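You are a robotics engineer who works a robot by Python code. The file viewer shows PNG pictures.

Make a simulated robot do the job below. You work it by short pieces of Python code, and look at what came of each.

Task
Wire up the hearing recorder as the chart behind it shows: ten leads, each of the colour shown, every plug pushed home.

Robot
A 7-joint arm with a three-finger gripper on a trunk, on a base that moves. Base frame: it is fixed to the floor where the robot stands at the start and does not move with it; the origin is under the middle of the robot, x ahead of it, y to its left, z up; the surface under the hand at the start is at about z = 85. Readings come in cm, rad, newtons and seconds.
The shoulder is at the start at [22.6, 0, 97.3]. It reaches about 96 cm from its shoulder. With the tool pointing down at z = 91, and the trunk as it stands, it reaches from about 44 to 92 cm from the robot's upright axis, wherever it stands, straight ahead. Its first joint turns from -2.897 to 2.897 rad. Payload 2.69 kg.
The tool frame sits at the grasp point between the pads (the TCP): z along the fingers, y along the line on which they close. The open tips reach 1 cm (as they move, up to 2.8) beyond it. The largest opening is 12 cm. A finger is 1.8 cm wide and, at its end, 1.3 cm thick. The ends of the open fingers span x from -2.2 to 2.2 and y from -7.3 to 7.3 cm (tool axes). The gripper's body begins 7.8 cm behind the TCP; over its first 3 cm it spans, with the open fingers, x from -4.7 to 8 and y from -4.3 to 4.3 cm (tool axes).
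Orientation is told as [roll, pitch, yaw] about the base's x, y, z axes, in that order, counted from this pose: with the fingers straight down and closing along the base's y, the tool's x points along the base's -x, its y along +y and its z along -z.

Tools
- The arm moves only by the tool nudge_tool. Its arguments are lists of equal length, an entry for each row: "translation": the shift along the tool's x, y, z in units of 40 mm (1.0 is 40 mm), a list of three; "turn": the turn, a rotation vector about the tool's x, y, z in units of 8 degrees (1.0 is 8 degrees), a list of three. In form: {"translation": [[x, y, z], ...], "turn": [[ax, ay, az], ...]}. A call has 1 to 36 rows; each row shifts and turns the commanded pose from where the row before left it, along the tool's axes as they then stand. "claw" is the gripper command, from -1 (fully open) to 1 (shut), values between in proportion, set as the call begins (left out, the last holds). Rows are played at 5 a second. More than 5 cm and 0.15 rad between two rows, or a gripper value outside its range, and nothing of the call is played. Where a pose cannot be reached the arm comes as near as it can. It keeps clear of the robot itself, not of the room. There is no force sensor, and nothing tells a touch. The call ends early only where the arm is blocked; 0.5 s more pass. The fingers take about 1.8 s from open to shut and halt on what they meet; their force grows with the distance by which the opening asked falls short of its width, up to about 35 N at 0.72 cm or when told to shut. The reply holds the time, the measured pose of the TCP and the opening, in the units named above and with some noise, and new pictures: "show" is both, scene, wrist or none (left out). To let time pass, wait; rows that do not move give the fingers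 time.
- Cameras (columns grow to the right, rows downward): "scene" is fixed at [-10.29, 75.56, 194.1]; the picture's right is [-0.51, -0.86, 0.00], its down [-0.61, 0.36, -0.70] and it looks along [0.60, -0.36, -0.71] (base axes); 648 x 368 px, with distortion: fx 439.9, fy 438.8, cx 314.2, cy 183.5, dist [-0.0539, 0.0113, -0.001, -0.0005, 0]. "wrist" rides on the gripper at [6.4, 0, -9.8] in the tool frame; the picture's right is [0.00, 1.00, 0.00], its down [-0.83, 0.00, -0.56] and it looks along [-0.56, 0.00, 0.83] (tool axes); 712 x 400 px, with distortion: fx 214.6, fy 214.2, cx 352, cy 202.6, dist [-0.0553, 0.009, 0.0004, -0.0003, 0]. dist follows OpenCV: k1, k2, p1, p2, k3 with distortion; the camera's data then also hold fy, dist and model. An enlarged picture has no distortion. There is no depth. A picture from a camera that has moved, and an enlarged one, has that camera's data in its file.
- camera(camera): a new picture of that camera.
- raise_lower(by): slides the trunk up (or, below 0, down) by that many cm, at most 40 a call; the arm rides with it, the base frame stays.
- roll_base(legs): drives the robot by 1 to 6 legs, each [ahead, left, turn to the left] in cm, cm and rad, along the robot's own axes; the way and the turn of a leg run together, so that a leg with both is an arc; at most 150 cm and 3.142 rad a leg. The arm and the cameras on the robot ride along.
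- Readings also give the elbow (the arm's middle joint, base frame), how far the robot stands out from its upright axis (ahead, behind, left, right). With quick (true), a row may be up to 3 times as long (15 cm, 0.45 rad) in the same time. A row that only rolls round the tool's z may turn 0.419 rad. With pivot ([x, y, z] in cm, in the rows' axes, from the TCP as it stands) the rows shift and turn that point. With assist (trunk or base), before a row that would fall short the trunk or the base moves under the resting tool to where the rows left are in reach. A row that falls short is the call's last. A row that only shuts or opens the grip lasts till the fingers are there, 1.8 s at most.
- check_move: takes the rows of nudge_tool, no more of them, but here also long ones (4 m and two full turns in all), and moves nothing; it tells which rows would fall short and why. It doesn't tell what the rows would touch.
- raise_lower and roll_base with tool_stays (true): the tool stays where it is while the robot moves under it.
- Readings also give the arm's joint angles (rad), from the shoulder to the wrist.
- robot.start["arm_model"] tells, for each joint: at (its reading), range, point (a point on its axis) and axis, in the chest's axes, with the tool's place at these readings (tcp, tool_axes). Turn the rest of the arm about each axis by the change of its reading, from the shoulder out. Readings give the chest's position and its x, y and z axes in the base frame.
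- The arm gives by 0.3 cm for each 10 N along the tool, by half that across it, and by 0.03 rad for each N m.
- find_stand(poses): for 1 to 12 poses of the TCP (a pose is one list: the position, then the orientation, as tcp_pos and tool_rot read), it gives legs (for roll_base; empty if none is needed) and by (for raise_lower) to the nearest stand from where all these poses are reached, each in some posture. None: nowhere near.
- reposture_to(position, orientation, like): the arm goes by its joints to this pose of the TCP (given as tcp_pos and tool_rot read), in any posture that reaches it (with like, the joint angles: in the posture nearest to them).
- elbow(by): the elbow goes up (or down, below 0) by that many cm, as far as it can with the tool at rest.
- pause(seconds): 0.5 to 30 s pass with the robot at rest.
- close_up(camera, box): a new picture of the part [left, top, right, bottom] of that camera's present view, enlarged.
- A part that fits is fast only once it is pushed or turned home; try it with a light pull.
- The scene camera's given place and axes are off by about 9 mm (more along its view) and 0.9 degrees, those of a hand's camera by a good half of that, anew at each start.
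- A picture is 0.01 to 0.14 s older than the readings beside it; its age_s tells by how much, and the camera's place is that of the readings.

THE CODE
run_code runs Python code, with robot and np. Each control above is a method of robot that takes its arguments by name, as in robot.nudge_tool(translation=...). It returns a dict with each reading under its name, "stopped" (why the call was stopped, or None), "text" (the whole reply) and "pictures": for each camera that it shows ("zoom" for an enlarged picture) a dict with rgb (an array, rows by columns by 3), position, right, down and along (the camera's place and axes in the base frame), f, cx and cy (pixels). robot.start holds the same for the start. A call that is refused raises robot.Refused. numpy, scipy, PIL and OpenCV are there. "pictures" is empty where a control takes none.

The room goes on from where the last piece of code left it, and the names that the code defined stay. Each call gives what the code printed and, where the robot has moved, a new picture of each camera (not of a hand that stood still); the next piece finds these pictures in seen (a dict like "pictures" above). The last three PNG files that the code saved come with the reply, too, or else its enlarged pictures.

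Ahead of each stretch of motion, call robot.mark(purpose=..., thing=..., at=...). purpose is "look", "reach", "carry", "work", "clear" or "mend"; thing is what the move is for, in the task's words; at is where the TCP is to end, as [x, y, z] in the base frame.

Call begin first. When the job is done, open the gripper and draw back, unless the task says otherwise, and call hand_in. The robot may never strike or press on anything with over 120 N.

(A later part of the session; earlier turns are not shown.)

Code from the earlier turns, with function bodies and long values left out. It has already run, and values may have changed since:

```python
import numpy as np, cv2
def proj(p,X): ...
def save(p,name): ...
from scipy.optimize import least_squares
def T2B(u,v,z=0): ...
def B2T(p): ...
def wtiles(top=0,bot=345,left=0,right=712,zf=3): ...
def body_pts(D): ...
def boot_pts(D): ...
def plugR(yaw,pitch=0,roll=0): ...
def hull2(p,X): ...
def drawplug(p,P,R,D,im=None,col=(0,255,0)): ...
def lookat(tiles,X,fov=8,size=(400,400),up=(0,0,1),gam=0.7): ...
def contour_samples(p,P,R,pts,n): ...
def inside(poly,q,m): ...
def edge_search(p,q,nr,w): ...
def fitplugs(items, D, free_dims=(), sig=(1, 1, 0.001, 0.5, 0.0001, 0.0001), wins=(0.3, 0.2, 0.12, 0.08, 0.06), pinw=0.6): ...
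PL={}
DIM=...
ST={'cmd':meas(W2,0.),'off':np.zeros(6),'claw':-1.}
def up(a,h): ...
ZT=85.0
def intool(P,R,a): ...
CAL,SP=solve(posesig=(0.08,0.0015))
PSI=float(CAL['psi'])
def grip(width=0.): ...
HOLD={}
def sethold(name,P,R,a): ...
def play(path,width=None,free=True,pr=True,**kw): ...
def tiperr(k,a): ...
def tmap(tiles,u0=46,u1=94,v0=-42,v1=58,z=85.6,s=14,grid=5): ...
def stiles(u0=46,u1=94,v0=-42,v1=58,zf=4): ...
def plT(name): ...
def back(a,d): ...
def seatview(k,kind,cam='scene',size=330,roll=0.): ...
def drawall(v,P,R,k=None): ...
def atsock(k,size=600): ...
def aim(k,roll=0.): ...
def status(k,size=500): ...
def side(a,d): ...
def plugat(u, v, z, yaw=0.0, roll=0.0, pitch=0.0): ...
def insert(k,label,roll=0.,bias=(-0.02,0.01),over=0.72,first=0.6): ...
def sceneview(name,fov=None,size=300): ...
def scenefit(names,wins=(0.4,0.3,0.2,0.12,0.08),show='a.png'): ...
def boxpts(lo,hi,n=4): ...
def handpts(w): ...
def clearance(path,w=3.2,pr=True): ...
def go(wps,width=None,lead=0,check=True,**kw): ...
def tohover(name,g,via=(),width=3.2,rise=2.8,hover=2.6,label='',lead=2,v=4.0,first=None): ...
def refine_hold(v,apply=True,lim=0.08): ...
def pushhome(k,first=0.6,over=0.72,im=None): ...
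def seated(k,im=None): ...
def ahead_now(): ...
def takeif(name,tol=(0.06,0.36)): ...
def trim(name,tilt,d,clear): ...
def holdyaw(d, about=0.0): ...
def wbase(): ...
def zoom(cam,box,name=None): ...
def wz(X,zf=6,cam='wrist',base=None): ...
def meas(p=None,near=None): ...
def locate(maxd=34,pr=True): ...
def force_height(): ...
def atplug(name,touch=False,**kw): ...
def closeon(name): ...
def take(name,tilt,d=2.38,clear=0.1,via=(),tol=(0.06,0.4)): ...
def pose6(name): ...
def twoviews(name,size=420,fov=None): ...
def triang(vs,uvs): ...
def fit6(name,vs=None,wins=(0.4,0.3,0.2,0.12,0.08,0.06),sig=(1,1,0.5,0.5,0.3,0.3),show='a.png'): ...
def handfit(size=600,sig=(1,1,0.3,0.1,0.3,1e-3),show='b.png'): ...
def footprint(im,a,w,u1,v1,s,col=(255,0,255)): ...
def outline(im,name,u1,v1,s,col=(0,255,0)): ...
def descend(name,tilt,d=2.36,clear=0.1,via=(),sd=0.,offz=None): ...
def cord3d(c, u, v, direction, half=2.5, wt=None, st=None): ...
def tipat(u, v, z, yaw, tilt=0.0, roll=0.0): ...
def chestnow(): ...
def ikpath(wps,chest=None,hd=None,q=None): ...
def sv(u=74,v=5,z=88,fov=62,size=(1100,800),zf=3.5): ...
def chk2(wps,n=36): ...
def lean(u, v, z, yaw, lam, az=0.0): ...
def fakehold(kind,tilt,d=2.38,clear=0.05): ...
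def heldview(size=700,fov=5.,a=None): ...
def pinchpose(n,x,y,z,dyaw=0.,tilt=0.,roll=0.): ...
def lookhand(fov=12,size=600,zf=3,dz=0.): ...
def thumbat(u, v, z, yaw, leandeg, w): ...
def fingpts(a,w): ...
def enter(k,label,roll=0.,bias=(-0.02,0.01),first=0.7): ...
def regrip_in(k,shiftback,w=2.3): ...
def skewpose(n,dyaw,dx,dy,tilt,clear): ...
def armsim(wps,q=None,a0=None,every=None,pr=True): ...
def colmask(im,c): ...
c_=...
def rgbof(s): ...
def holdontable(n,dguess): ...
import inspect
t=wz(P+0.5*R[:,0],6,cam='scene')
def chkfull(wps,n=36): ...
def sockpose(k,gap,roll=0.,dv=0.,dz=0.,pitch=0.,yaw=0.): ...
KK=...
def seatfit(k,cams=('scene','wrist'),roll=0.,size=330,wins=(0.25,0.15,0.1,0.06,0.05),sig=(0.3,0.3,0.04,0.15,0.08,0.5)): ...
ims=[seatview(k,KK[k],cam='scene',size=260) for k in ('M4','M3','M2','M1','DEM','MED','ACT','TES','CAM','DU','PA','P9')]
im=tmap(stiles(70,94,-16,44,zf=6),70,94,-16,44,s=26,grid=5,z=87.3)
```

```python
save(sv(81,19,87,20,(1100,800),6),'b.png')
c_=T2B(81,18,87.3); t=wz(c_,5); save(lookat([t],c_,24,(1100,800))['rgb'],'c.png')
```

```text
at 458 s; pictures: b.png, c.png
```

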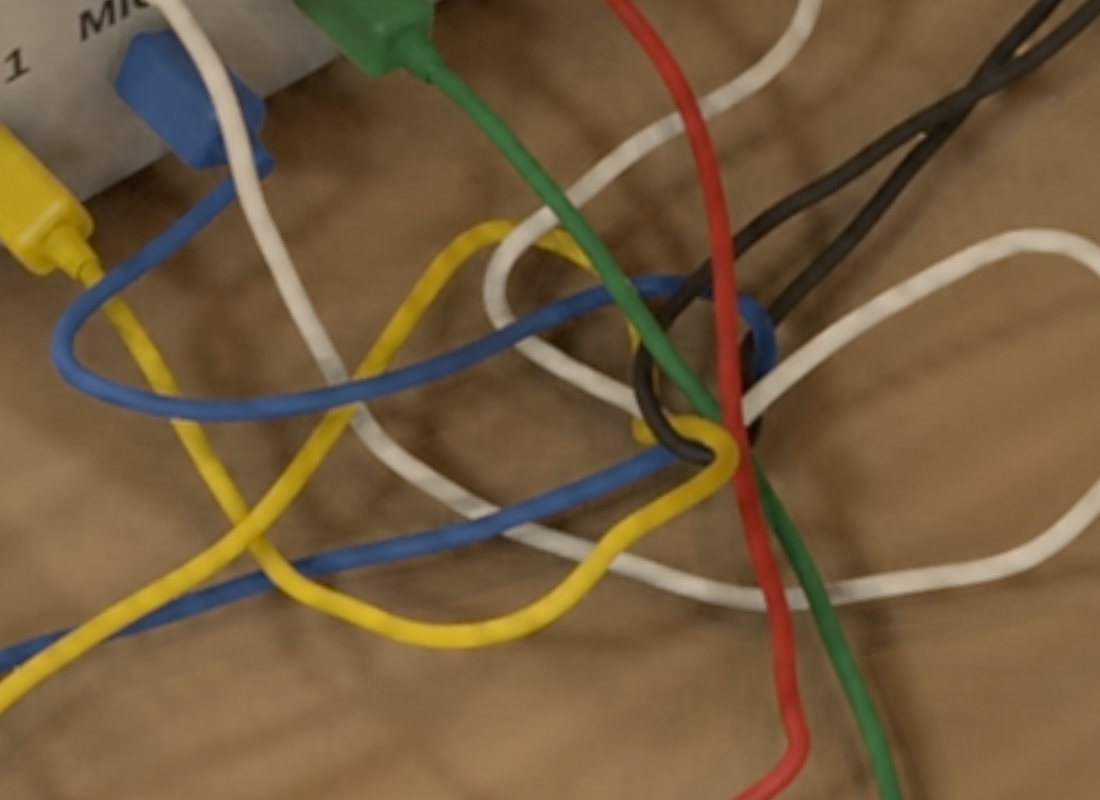

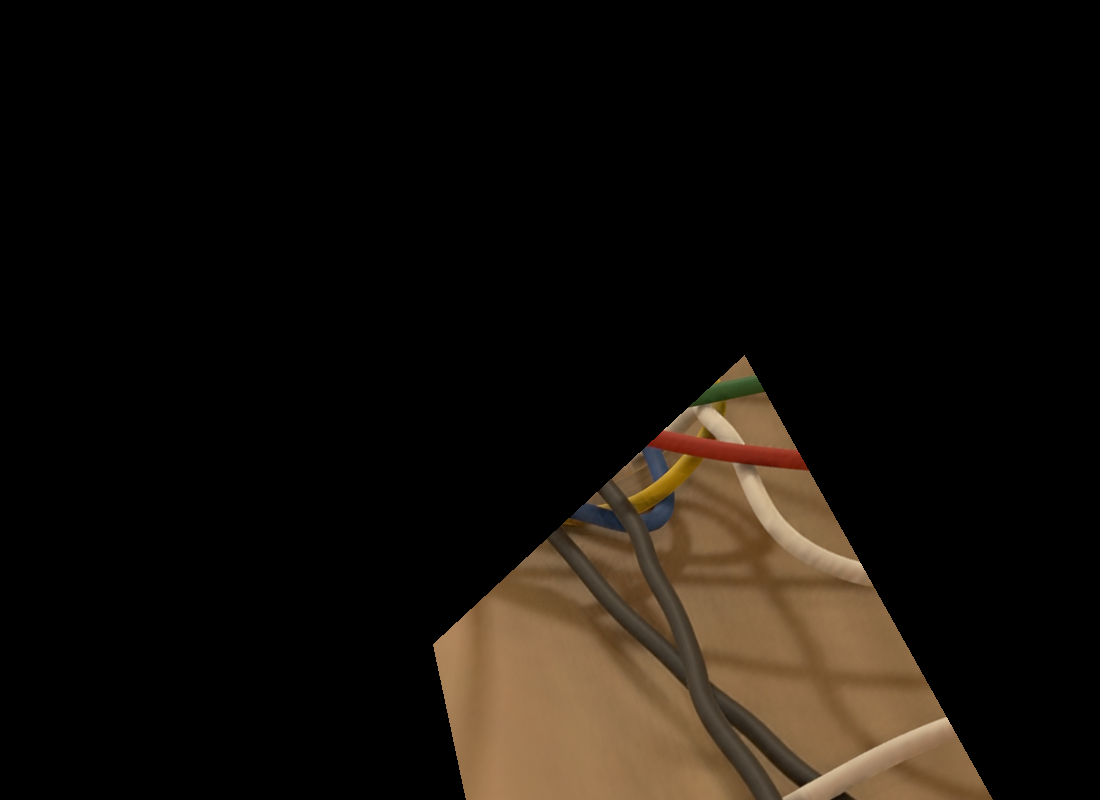

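```python
h=tipat(89.0,-3.45,90.3,-6,3,0)
via=[tipat(85,-13,98.3,-2,7,0),tipat(88.2,-4.6,95,-5,4,0)]
robot.mark(purpose='mend',thing='black 12 V plug in GRABADOR 12V',at=h[:3].tolist())
print(chk2(via+[h]))
ST['off']=np.r_[0.12,0.1,-0.1,0,0,0]
go(via+[h],v=[3.0,3.0,1.8],ramp=1.8)
a=locate()
ims=[seatfit(k,cams=('wrist',),size=400) for k in ('B12','G12','AUD','COP','VID','M4')]
save(np.vstack([np.hstack(ims[i:i+3]) for i in (0,3)]),'a.png')
im=tmap(wtiles(),82,92,-9,3,z=88.1,s=70,grid=1); footprint(im,tipat(89.0,-3.45,87.55,-6,3,0),2.4,92,3,70); save(im,'b.png')
```

```text
every row is in reach
clear [(('fing', 'rec'), 0.13, 11), (('fing', 'bat'), 3.61, 9), (('fing', 'disc'), 3.96, 5)]
t 460.8 rows 12 w 2.41 err [ 0.116 -0.034 -0.2    0.001  0.008  0.005] q [ 0.81  1.95 -1.5   1.41  1.9  -1.65  0.73] elb [ 61.  -7. 111.]
loc n=14 rms 0.002 d [-0.02  0.12  0.02] sd [0.02 0.01 0.02] | T [88.79 -3.43 93.01] -cmd [ 0.053  0.084 -0.185  0.002  0.007  0.005]
B12  gap 0.00 dv 0.00 dz -0.01 yaw -0.049 pitch -0.008 roll -0.12 res 0.007
G12  gap 0.13 dv -0.03 dz 0.01 yaw -0.123 pitch -0.194 roll -0.35 res 0.005
AUD  gap 0.06 dv 0.05 dz 0.00 yaw 0.001 pitch -0.010 roll 0.00 res 0.003
COP  gap -0.02 dv 0.09 dz -0.02 yaw 0.013 pitch 0.008 roll -0.00 res 0.001
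VID  gap 0.03 dv 0.11 dz -0.04 yaw -0.016 pitch 0.040 roll -0.02 res 0.001
M4   gap -0.10 dv 0.21 dz -0.09 yaw -0.037 pitch 0.041 roll -0.11 res 0.005
at 461 s; pictures: scene, wrist, a.png, b.png
```

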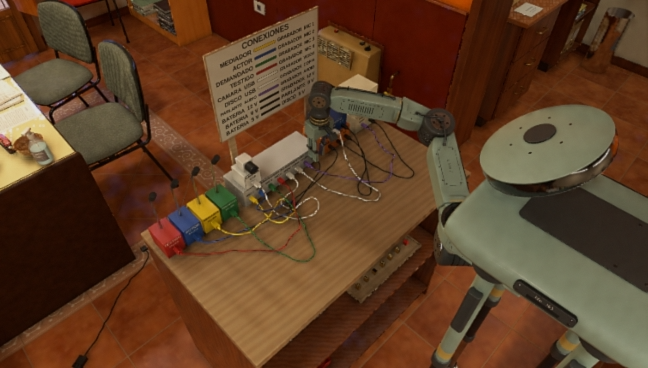

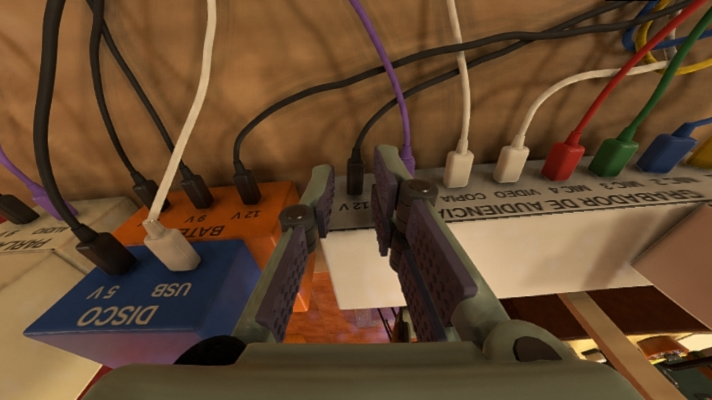

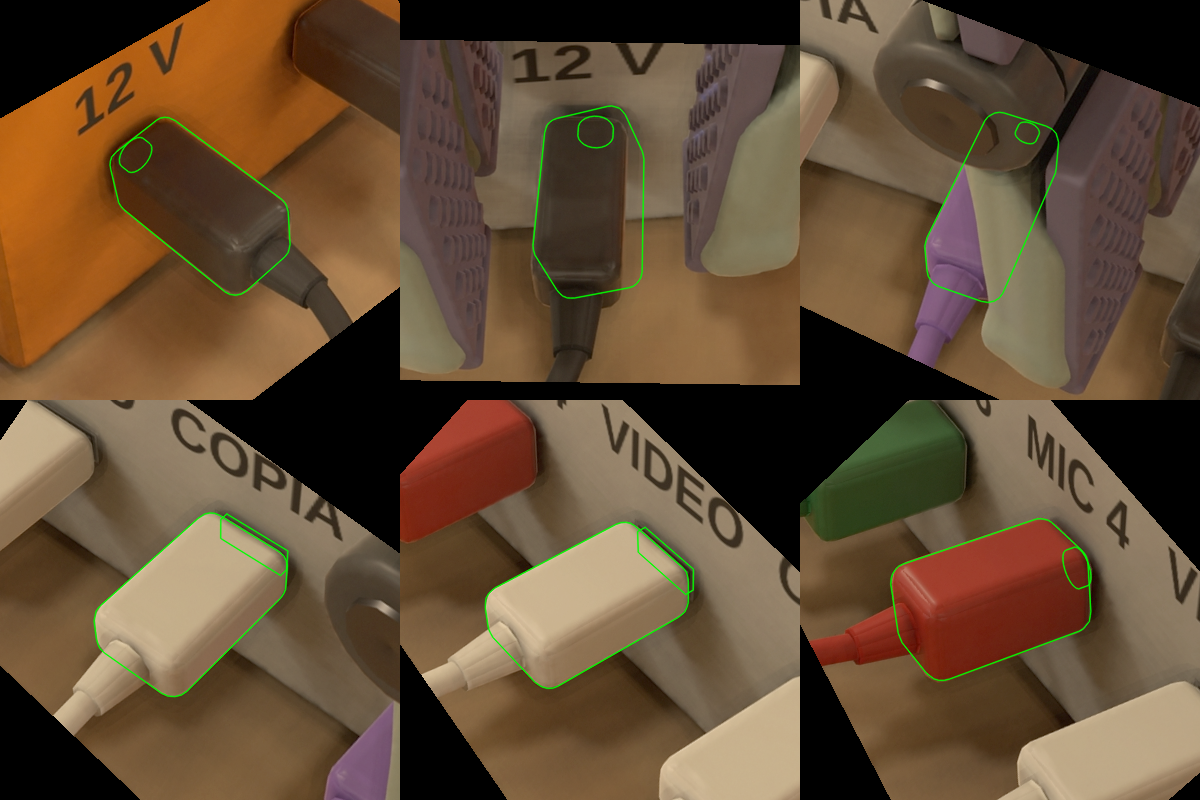

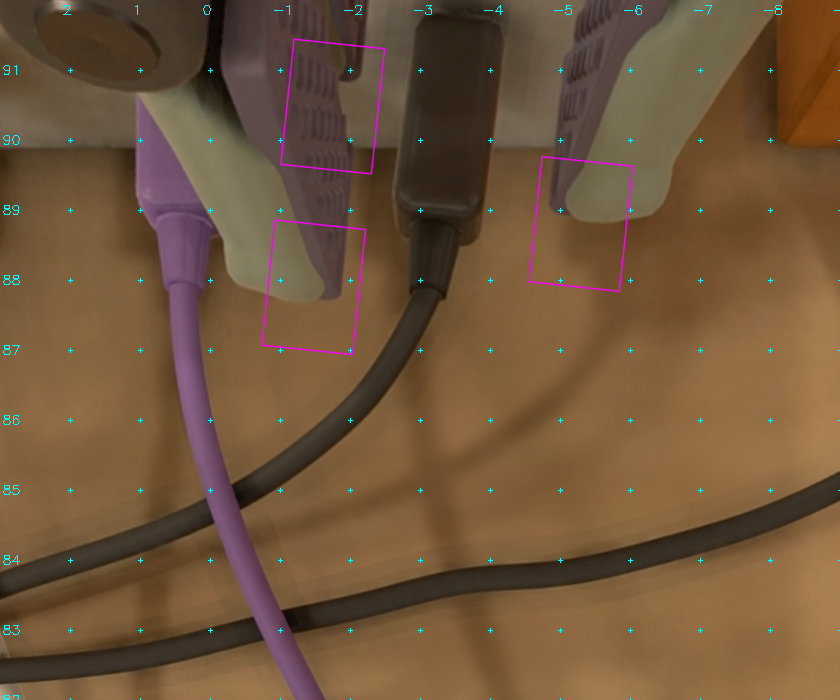

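```python
def seatfit2(k,x0d=(0.1,0.08,0,-0.1,0,0),sig=(0.3,0.3,0.02,0.15,0.03,0.05),size=500):
    D=dict(DIM[KK[k]],pl=0.15,ch=0.01); t=wz(SP[k]+T2B(-1.5,0,0),5); V=[lookat([t],SP[k]+T2B(-1.3,0,0),6,(size,size))]
    p=SP[k]+T2B(-x0d[0],x0d[1],x0d[2]); x0=(p[0],p[1],p[2]-ZT-D['H']/2,PSI+x0d[3],x0d[4],x0d[5])
    DD,xs,poses,e=fitplugs([[V,x0]],D,(),sig=sig,wins=(0.12,0.08,0.05,0.04),pinw=0.)
    d=B2T(poses[0][0]-SP[k]); print('%-4s gap %.2f dv %.2f dz %.2f yaw %.3f pitch %.3f roll %.2f res %.3f'%(k,-d[0],d[1],d[2],xs[0][3]-PSI,xs[0][4],xs[0][5],e))
    return np.hstack([V[0]['rgb'],drawplug(V[0],*poses[0],D)]),poses[0]
im,(P,R)=seatfit2('G12'); save(im,'a.png')
```

```text
G12  gap 0.00 dv 0.09 dz -0.21 yaw -0.141 pitch 0.005 roll -0.01 res 0.007
at 461 s; pictures: a.png
```

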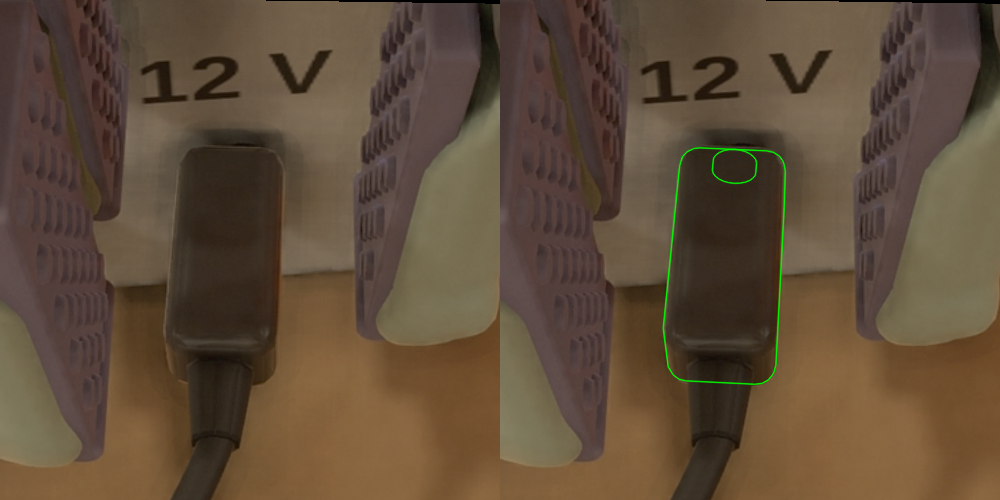

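```python
g=tipat(88.9,-3.36,87.5,-6,3,0)
o=(ST['loc']-ST['cmd']); ST['off']=np.r_[o[:2],0.5*o[2]+0.03,0,0,0]
robot.mark(purpose='mend',thing='black 12 V plug in GRABADOR 12V',at=g[:3].tolist())
go([g],v=0.9,ramp=1.3)
a=locate()
P=SP['G12']+T2B(-0.15,0.09,0); R=plugR(PSI-0.11); ST['pl']=(P,R)
print(intool(P,R,a)[0],ahead_now(), [n for n in PL])
sethold('K1a',P,R,a); v,P,R=heldview(size=500); o,dx=refine_hold(v,False); save(np.hstack([v['rgb'],drawall(v,P,R)]),'a.png')
```

```text
clear [(('fing', 'rec'), 0.2, 0), (('fing', 'bat'), 3.56, 2), (('palm', 'disc'), 3.66, 4)]
t 462.1 rows 5 w 2.41 err [ 0.171  0.152 -0.123  0.004  0.002 -0.001] q [ 0.81  1.91 -1.52  1.45  1.86 -1.62  0.76] elb [ 61.  -7. 110.]
loc n=9 rms 0.001 d [-0.12 -0.   -0.04] sd [0.02 0.02 0.02] | T [88.76 -3.32 90.19] -cmd [ 0.05   0.108 -0.171  0.002  0.002 -0.001]
[-2.566 -0.001  2.227] (0.3367310691607941, 2.2729689444039423) ['Ya', 'Yb', 'Ra', 'Gb', 'K1a', 'K1b', 'K2a', 'W1b', 'W2a', 'W2b', 'Pa', 'Pb', 'K2b', 'K3a', 'K3b', 'W1a', 'Ba', 'Bb', 'Ga', 'Rb']
hold [-2.566 -0.001  2.227] ypr [-0.007  0.054  0.001]
pin dy [np.float64(-0.146)] body front dx 0.03
at 462 s; pictures: scene, wrist, a.png
```

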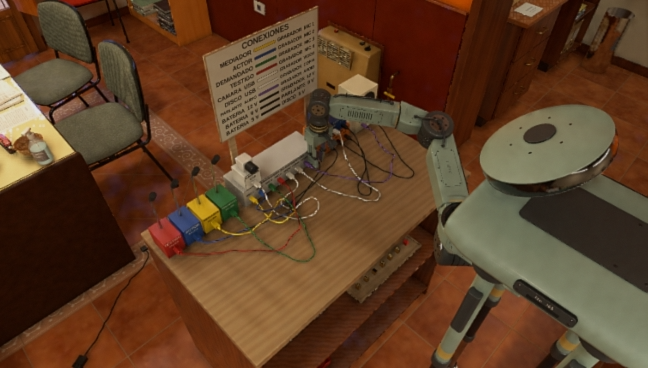

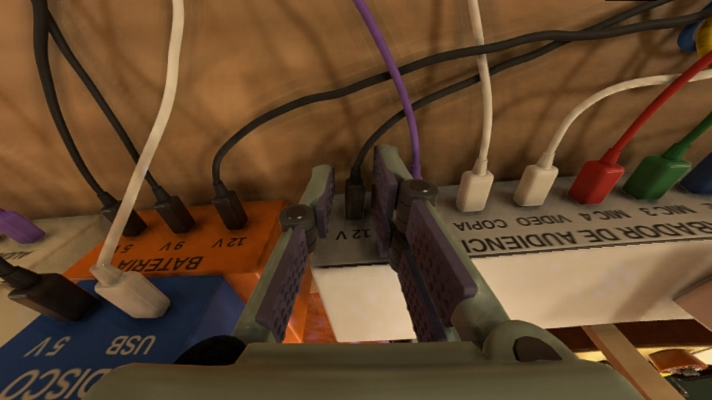

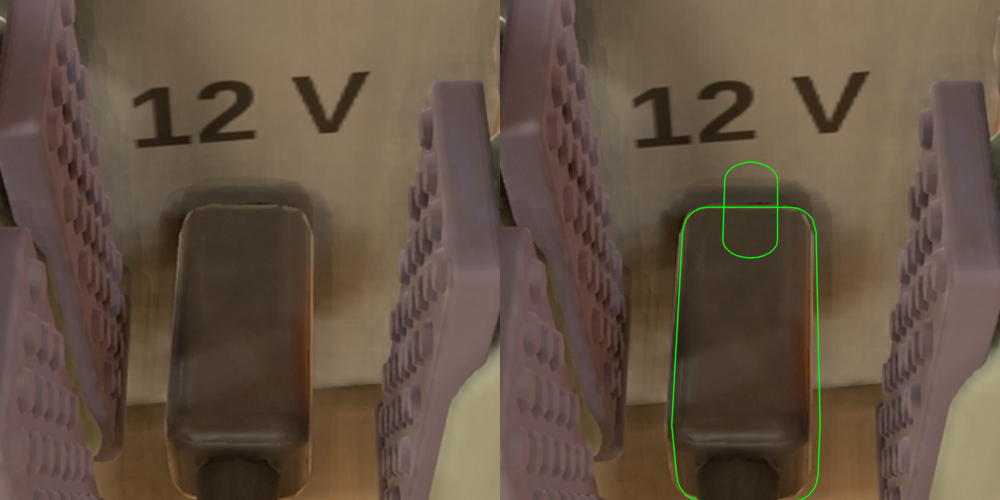

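```python
grip(0.); a=locate()
HOLD['p'][1]=-0.02; x=HOLD['R'][:,0].copy(); x[1]=0; x/=np.linalg.norm(x); y=np.array([0,1.,0]); HOLD['R']=np.c_[x,y,np.cross(x,y)]
v,P,R=heldview(size=400); o,dx=refine_hold(v,False); HOLD['dx0']=dx; t0=tiperr('G12',a); print(t0); im=v['rgb']
off=ST['loc']-ST['cmd']; print(off)
tg=lambda depth,yaw=0.:sockpose('G12',-depth,0.,dv=0.03,dz=0.0,yaw=yaw)-off
ST['tg']=tg; pl=0.95
robot.mark(purpose='mend',thing='black 12 V plug in GRABADOR 12V',at=sockpose('G12',-pl)[:3].tolist())
play([tg(t0[0],-0.05),tg(t0[0]+0.1,0.0),tg(pl+0.35),tg(pl+0.72),tg(pl+0.72),tg(pl+0.72),tg(pl+0.25),tg(pl-0.12)])
seated('G12',im)
```

```text
t 463.1 width 1.34 None
loc n=9 rms 0.002 d [-0.13  0.01 -0.05] sd [0.02 0.02 0.02] | T [88.74 -3.31 90.16] -cmd [ 0.026  0.116 -0.2    0.002  0.002 -0.001]
pin dy [np.float64(-0.096)] body front dx 0.03
[ 0.772 -0.011 -0.03 ]
[ 0.026  0.116 -0.2    0.002  0.002 -0.001]
t 465.0 rows 8 w 1.34 err [ 0.269 -0.002 -0.293  0.007 -0.002  0.005] q [ 0.82  1.89 -1.51  1.44  1.86 -1.62  0.64] elb [ 61.  -7. 109.]
loc n=9 rms 0.002 d [-0.13  0.16  0.07] sd [0.02 0.02 0.02] | T [88.85 -3.65 90.17] -cmd [ 0.098  0.125 -0.221  0.005 -0.002  0.007]
pin dy [np.float64(-0.14)] body front dx 0.046
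tip [ 0.893  0.047 -0.035] gap to face 0.040
at 465 s; pictures: scene, wrist, a.png
```

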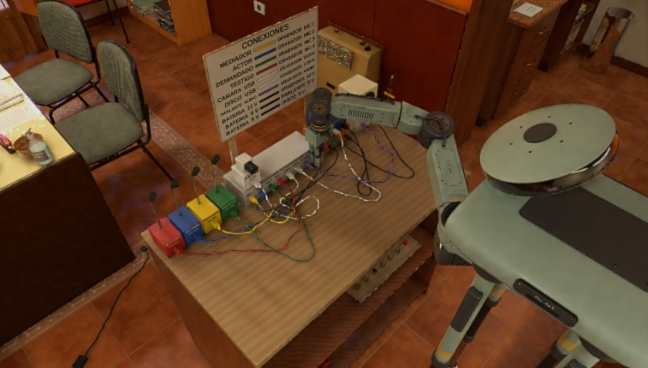

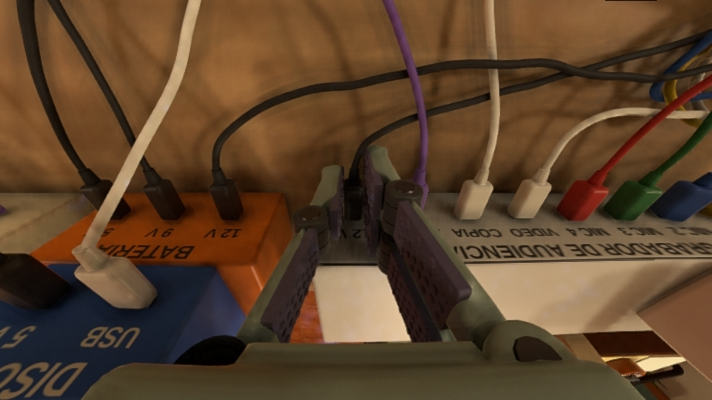

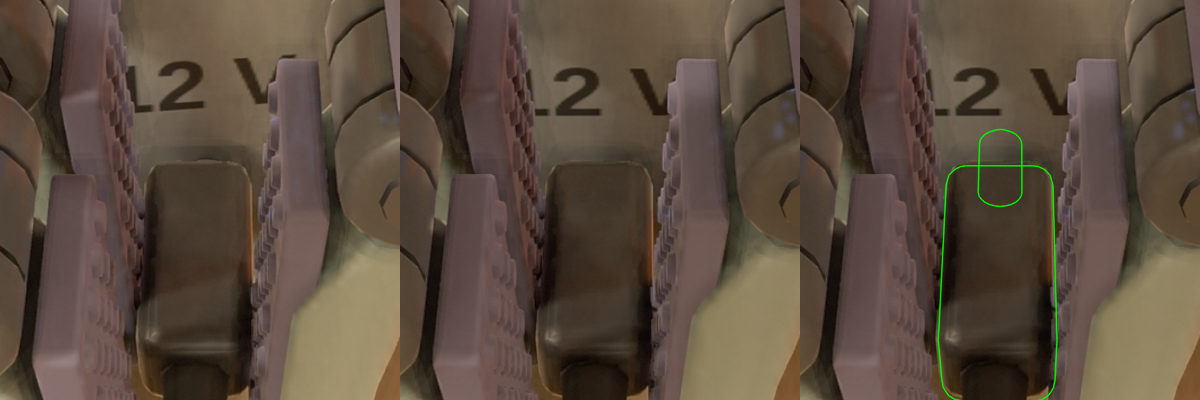

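```python
ST['off']=np.zeros(6)
w1=back(up(ST['cmd'],3.0),0.5)
robot.mark(purpose='clear',thing='black 12 V plug in GRABADOR 12V',at=w1[:3].tolist())
go([w1],width=2.4,lead=2,v=2.0,ramp=1.8)
a=locate()
im,_=seatfit2('G12',x0d=(0.03,0.05,0,-0.03,0,0)); save(im,'a.png')
ims=[seatview(k,KK[k],cam='wrist',size=300) for k in ('B12','B9','B5','D5','DU','COP','VID','M4')]
save(np.vstack([np.hstack(ims[i:i+2]) for i in (0,2,4,6)]),'b.png')
```

```text
clear [(('fing', 'rec'), 0.62, 0), (('fing', 'bat'), 3.22, 0), (('palm', 'disc'), 3.57, 0)]
t 467.3 rows 5 w 2.40 err [ 0.041 -0.128 -0.24   0.007  0.006  0.001] q [ 0.83  1.94 -1.48  1.43  1.9  -1.66  0.63] elb [ 60.  -8. 111.]
loc n=14 rms 0.002 d [-0.08  0.05  0.05] sd [0.02 0.01 0.02] | T [88.14 -3.83 93.19] -cmd [-0.058 -0.102 -0.195  0.006  0.005  0.002]
G12  gap -0.13 dv 0.04 dz -0.22 yaw -0.033 pitch 0.006 roll -0.00 res 0.006
at 467 s; pictures: scene, wrist, a.png, b.png
```

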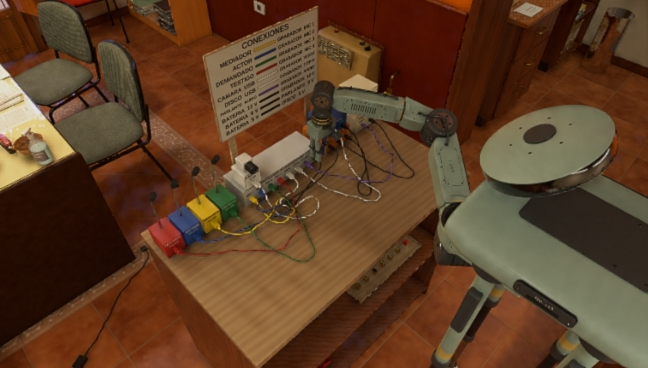

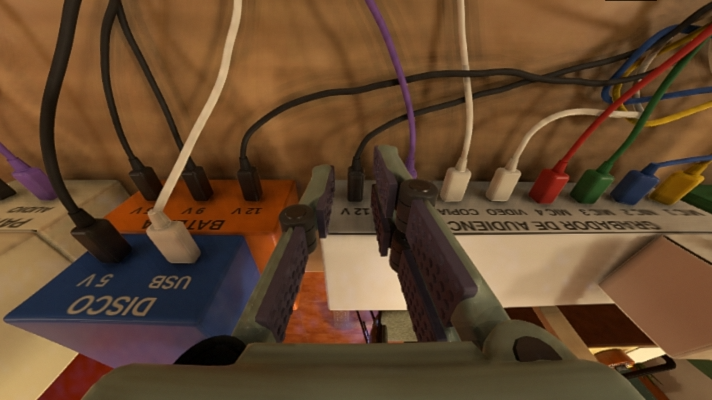

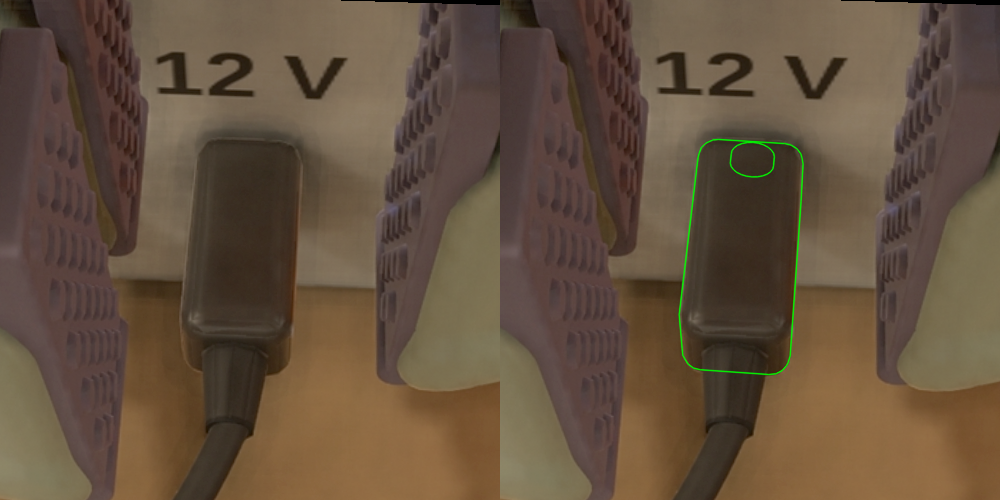

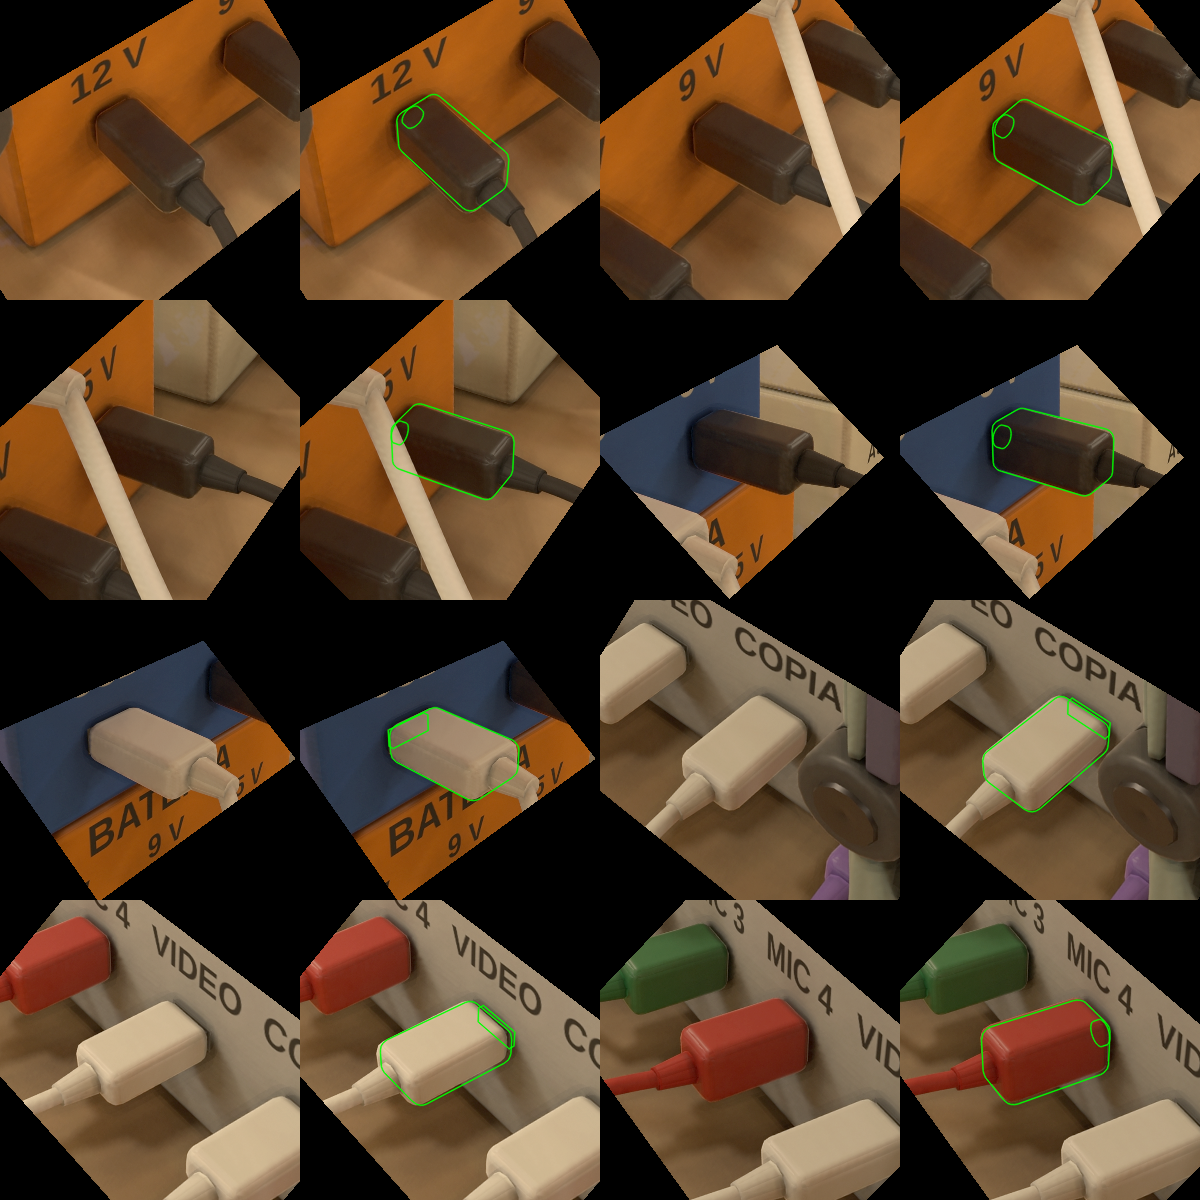

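```python
def gapfit(k,cam,roll0=None,size=360,wins=(0.15,0.1,0.06,0.04,0.04),dv0=0.03,lat=0.025,zf=6,V=None,occ=None):
    D=dict(DIM[KK[k]],pl=0.15,ch=0.01); bp=body_pts(D)
    if V is None:
        t=wz(SP[k]+T2B(-1.5,0,0),zf,cam=cam); V=lookat([t],SP[k]+T2B(-1.3,0,0),6,(size,size))
    p=V; best=None
    for r0 in ([0.] if KK[k]=='usb' else ([roll0] if roll0 is not None else [-0.55,-0.25,0,0.25,0.55])):
        x=np.array([0.02,dv0,0,0,0,r0]); x0=x.copy(); sig=np.array([0.3,lat,lat,0.08,0.05,0.03 if KK[k]=='usb' else 0.4])
        pose=lambda x:(SP[k]+T2B(-x[0],x[1],x[2]),plugR(PSI+x[3],x[4],x[5]))
        for w in wins:
            P,R=pose(x); sc=p['f']/np.linalg.norm(P-p['position']); ho,_=hull2(p,P+boot_pts(D)@R.T)
            q,nr,i0,i1,f=contour_samples(p,P,R,bp,90); ok=~inside(ho,q,0.06*sc)
            d,st=edge_search(p,q[ok],nr[ok],max(w*sc,2.5)); wt_=np.clip(st/0.12,0,1)/sc; Q=q[ok]+d[:,None]*nr[ok]; i0,i1,f,nr=i0[ok],i1[ok],f[ok],nr[ok]
            fs=max(1,w/0.06)
            def res(x):
                P,R=pose(x); a=proj(p,P+bp[i0]@R.T); b=proj(p,P+bp[i1]@R.T); r=(((a+(b-a)*f[:,None])-Q)*nr).sum(1)*wt_/0.015
                return np.r_[np.sign(r)*fs*np.sqrt(np.log1p((r/fs)**2))*0.35,(x-x0)/sig]
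            s=least_squares(res,x,x_scale=np.minimum(sig,0.1),max_nfev=25); x=s.x
        P,R=pose(x); a=proj(p,P+bp[i0]@R.T); b=proj(p,P+bp[i1]@R.T); r=np.abs((((a+(b-a)*f[:,None])-Q)*nr).sum(1))/sc
        score=(np.clip(st/0.12,0,1)*(r<0.025)).mean()
        if best is None or score>best[0]: best=(score,x.copy(),P,R)
    score,x,P,R=best; im=drawplug(p,P,R,D); cv2.putText(im,k,(4,16),0,0.6,(255,255,0),1)
    print('%-4s %-5s gap %5.2f dv %5.2f dz %5.2f yaw %6.3f pitch %6.3f roll %5.2f score %.2f'%(k,cam,*x,score)); return im,x
ims=[gapfit(k,'wrist')[0] for k in ('PA','D5','DU','B5','B9','B12','G12','COP','VID','M4','M3','M2')]
save(np.vstack([np.hstack(ims[i:i+4]) for i in (0,4,8)]),'a.png')
order=['TES','ACT','MED','DEM','M1','M2','M3','M4','VID','COP','CAM','DU','D5','B12','B9','B5','PA','P9','AUD','G12']
ims=[gapfit(k,'scene',size=280)[0] for k in order]
save(np.vstack([np.hstack(ims[i:i+5]) for i in (0,5,10,15)]),'b.png')
```

```text
PA   wrist gap -0.01 dv  0.03 dz  0.01 yaw  0.032 pitch  0.008 roll  0.10 score 0.77
D5   wrist gap  0.02 dv  0.02 dz  0.01 yaw  0.019 pitch  0.018 roll  0.14 score 0.78
DU   wrist gap -0.04 dv  0.02 dz  0.01 yaw  0.007 pitch  0.003 roll  0.01 score 0.94
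B5   wrist gap  0.06 dv  0.02 dz  0.01 yaw -0.001 pitch  0.001 roll -0.41 score 0.73
B9   wrist gap  0.06 dv  0.03 dz  0.00 yaw  0.010 pitch  0.012 roll -0.28 score 0.87
B12  wrist gap -0.01 dv  0.03 dz -0.00 yaw -0.036 pitch  0.010 roll -0.05 score 0.84
G12  wrist gap  0.02 dv  0.04 dz -0.00 yaw -0.028 pitch -0.005 roll  0.04 score 0.94
COP  wrist gap  0.01 dv  0.06 dz  0.01 yaw  0.008 pitch  0.001 roll -0.00 score 0.99
VID  wrist gap  0.06 dv  0.05 dz  0.01 yaw -0.019 pitch  0.030 roll -0.02 score 1.00
M4   wrist gap -0.01 dv  0.05 dz  0.02 yaw -0.020 pitch  0.002 roll -0.12 score 0.92
M3   wrist gap -0.01 dv  0.04 dz  0.02 yaw -0.018 pitch  0.011 roll -0.02 score 0.93
M2   wrist gap  0.01 dv  0.05 dz  0.03 yaw -0.023 pitch -0.011 roll  0.52 score 0.95
TES  scene gap  0.00 dv  0.01 dz  0.00 yaw  0.019 pitch -0.045 roll  0.47 score 0.89
ACT  scene gap -0.01 dv  0.02 dz  0.00 yaw  0.017 pitch -0.011 roll  0.13 score 0.80
MED  scene gap -0.03 dv  0.01 dz  0.01 yaw  0.019 pitch  0.014 roll  0.01 score 0.89
DEM  scene gap -0.03 dv  0.02 dz  0.00 yaw -0.005 pitch -0.011 roll  0.06 score 0.84
M1   scene gap  0.05 dv  0.01 dz  0.01 yaw  0.017 pitch  0.007 roll -0.31 score 0.94
M2   scene gap  0.04 dv  0.01 dz  0.01 yaw -0.003 pitch -0.018 roll  0.48 score 0.81
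M3   scene gap  0.05 dv  0.02 dz  0.01 yaw  0.000 pitch -0.017 roll -0.13 score 0.75
M4   scene gap  0.04 dv  0.03 dz  0.00 yaw -0.000 pitch -0.005 roll -0.21 score 0.82
VID  scene gap  0.05 dv  0.03 dz -0.00 yaw -0.024 pitch  0.035 roll -0.00 score 0.97
COP  scene gap -0.01 dv  0.02 dz  0.01 yaw  0.008 pitch  0.006 roll -0.00 score 0.96
CAM  scene gap  0.04 dv  0.03 dz -0.00 yaw -0.016 pitch -0.011 roll  0.00 score 0.64
DU   scene gap  0.12 dv  0.02 dz  0.01 yaw  0.038 pitch -0.014 roll -0.00 score 0.38
D5   scene gap  0.12 dv  0.02 dz  0.01 yaw  0.002 pitch -0.020 roll  0.35 score 0.82
B12  scene gap -0.09 dv  0.01 dz  0.02 yaw  0.013 pitch  0.008 roll -0.12 score 0.69
B9   scene gap -0.10 dv  0.03 dz  0.00 yaw  0.003 pitch -0.003 roll -0.44 score 0.67
B5   scene gap  0.00 dv  0.04 dz -0.01 yaw -0.009 pitch  0.000 roll  0.69 score 0.79
PA   scene gap  0.08 dv  0.03 dz  0.00 yaw  0.021 pitch  0.008 roll -0.41 score 0.95
P9   scene gap  0.13 dv  0.02 dz  0.01 yaw -0.001 pitch -0.008 roll  0.51 score 0.82
AUD  scene gap  0.03 dv  0.02 dz  0.00 yaw -0.000 pitch  0.002 roll  0.00 score 1.00
G12  scene gap -0.09 dv  0.02 dz  0.01 yaw -0.025 pitch -0.016 roll -0.38 score 0.43
at 467 s; pictures: a.png, b.png
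```

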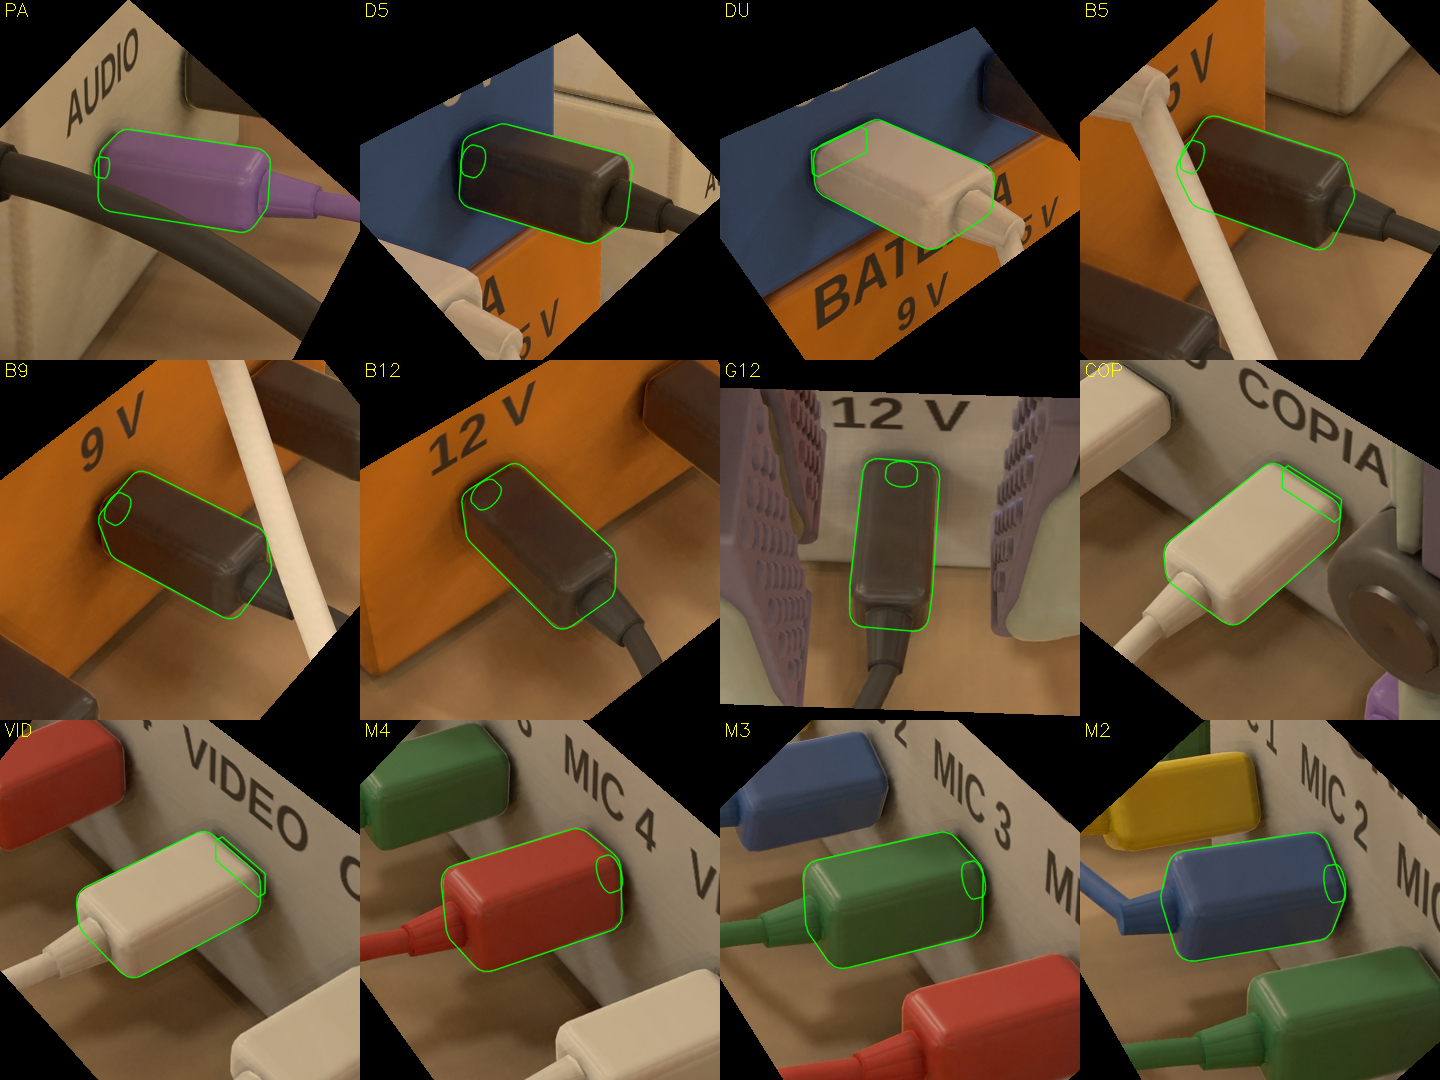

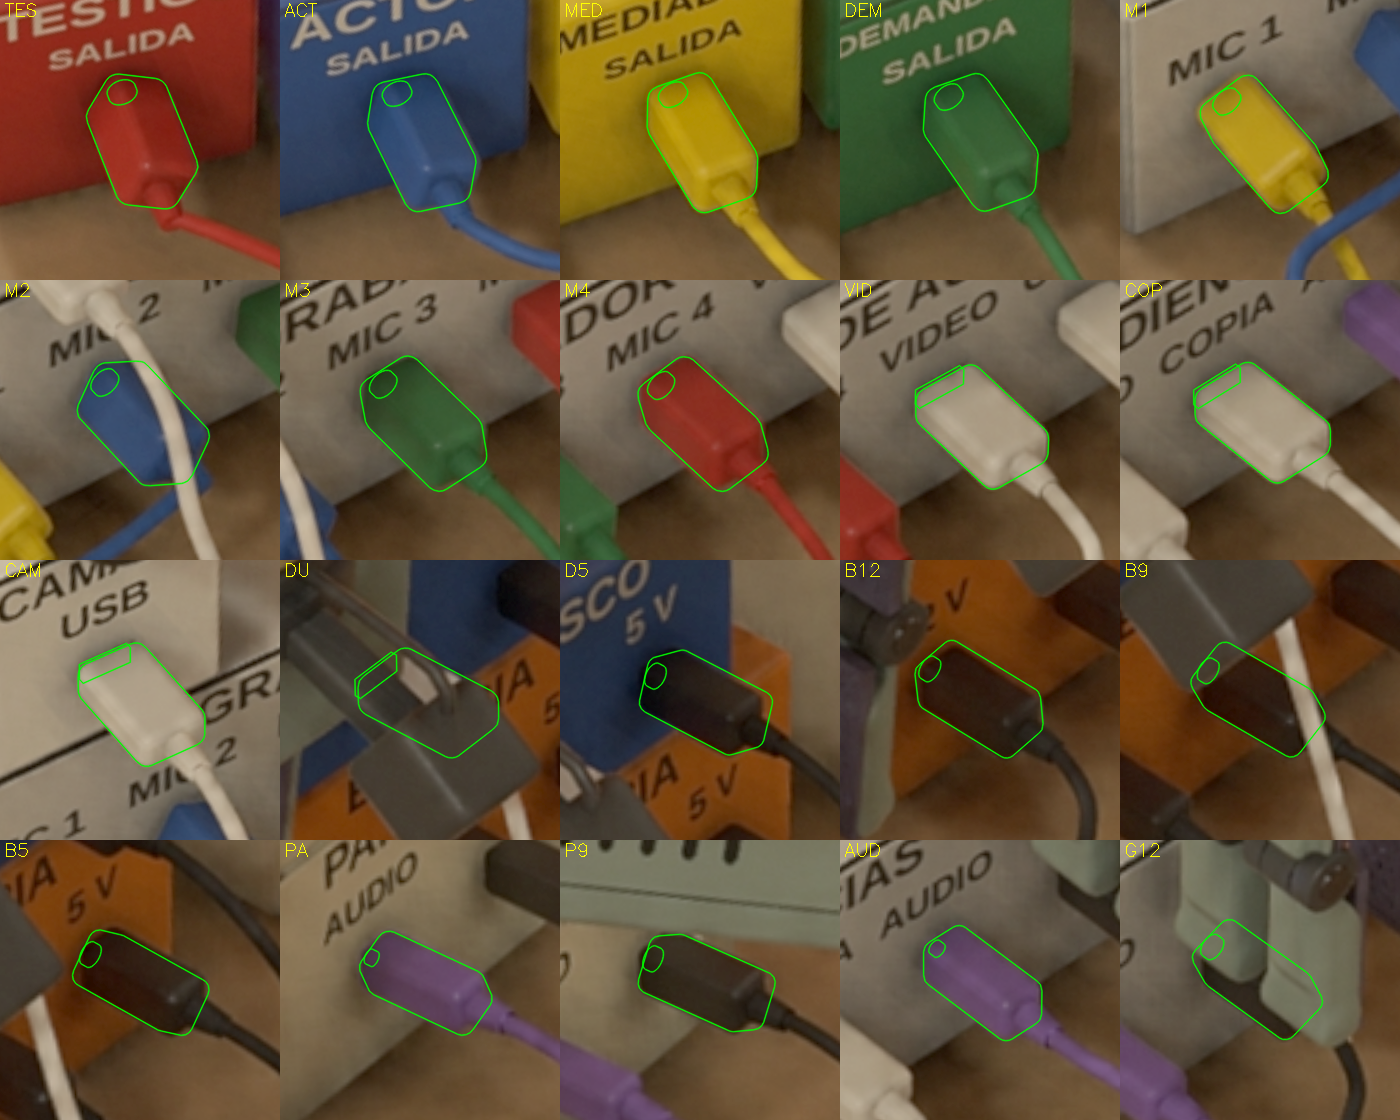

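```python
src=inspect.getsource(gapfit).replace("0.03 if KK[k]=='usb' else 0.4","0.03 if KK[k]=='usb' else rs").replace("occ=None","rs=0.4")
exec(src)
ims=[gapfit(k,'wrist',roll0=0.,rs=0.015,wins=(0.1,0.06,0.04,0.03))[0] for k in ('PA','D5','B5','B9','B12','G12')]
ims+=[gapfit('M1','wrist',roll0=-0.3,rs=0.1)[0],gapfit('CAM','wrist')[0]]
save(np.vstack([np.hstack(ims[i:i+4]) for i in (0,4)]),'a.png')
for k in ('D5','B5','B12','PA','P9','AUD','M3','M4'): gapfit(k,'scene',roll0=0.,rs=0.015,size=280,wins=(0.1,0.06,0.04,0.03))
ims=[]
for k in ('VID','COP'):
    t=wz(SP[k],6); ims.append(lookat([t],SP[k]+T2B(-0.3,0,0),3,(600,600))['rgb'])
save(np.hstack(ims),'b.png')
```

```text
PA   wrist gap -0.01 dv  0.03 dz  0.00 yaw  0.019 pitch  0.001 roll  0.00 score 0.70
D5   wrist gap  0.02 dv  0.02 dz -0.00 yaw -0.001 pitch -0.005 roll  0.00 score 0.62
B5   wrist gap -0.03 dv  0.03 dz  0.00 yaw  0.018 pitch  0.019 roll  0.00 score 0.56
B9   wrist gap  0.00 dv  0.04 dz -0.01 yaw  0.022 pitch -0.005 roll -0.00 score 0.63
B12  wrist gap -0.01 dv  0.03 dz -0.01 yaw -0.039 pitch  0.006 roll -0.00 score 0.81
G12  wrist gap  0.00 dv  0.03 dz -0.01 yaw -0.032 pitch  0.013 roll  0.01 score 0.88
M1   wrist gap  0.01 dv  0.04 dz  0.02 yaw -0.050 pitch  0.005 roll -0.42 score 0.98
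CAM  wrist gap  0.02 dv  0.03 dz  0.00 yaw  0.000 pitch  0.000 roll  0.00 score 0.00
D5   scene gap  0.11 dv  0.03 dz -0.00 yaw  0.007 pitch -0.015 roll -0.00 score 0.63
B5   scene gap  0.09 dv  0.01 dz  0.02 yaw  0.001 pitch -0.048 roll  0.00 score 0.65
B12  scene gap  0.09 dv  0.00 dz  0.02 yaw -0.046 pitch -0.056 roll -0.00 score 0.67
PA   scene gap  0.08 dv  0.02 dz  0.00 yaw -0.012 pitch -0.013 roll  0.00 score 0.94
P9   scene gap  0.11 dv  0.03 dz  0.00 yaw -0.057 pitch -0.025 roll  0.00 score 0.43
AUD  scene gap  0.03 dv  0.02 dz  0.01 yaw -0.005 pitch -0.005 roll -0.00 score 1.00
M3   scene gap  0.08 dv  0.02 dz  0.00 yaw -0.008 pitch -0.014 roll -0.00 score 0.78
M4   scene gap  0.06 dv  0.02 dz  0.00 yaw -0.008 pitch -0.050 roll -0.00 score 0.70
at 467 s; pictures: a.png, b.png
```

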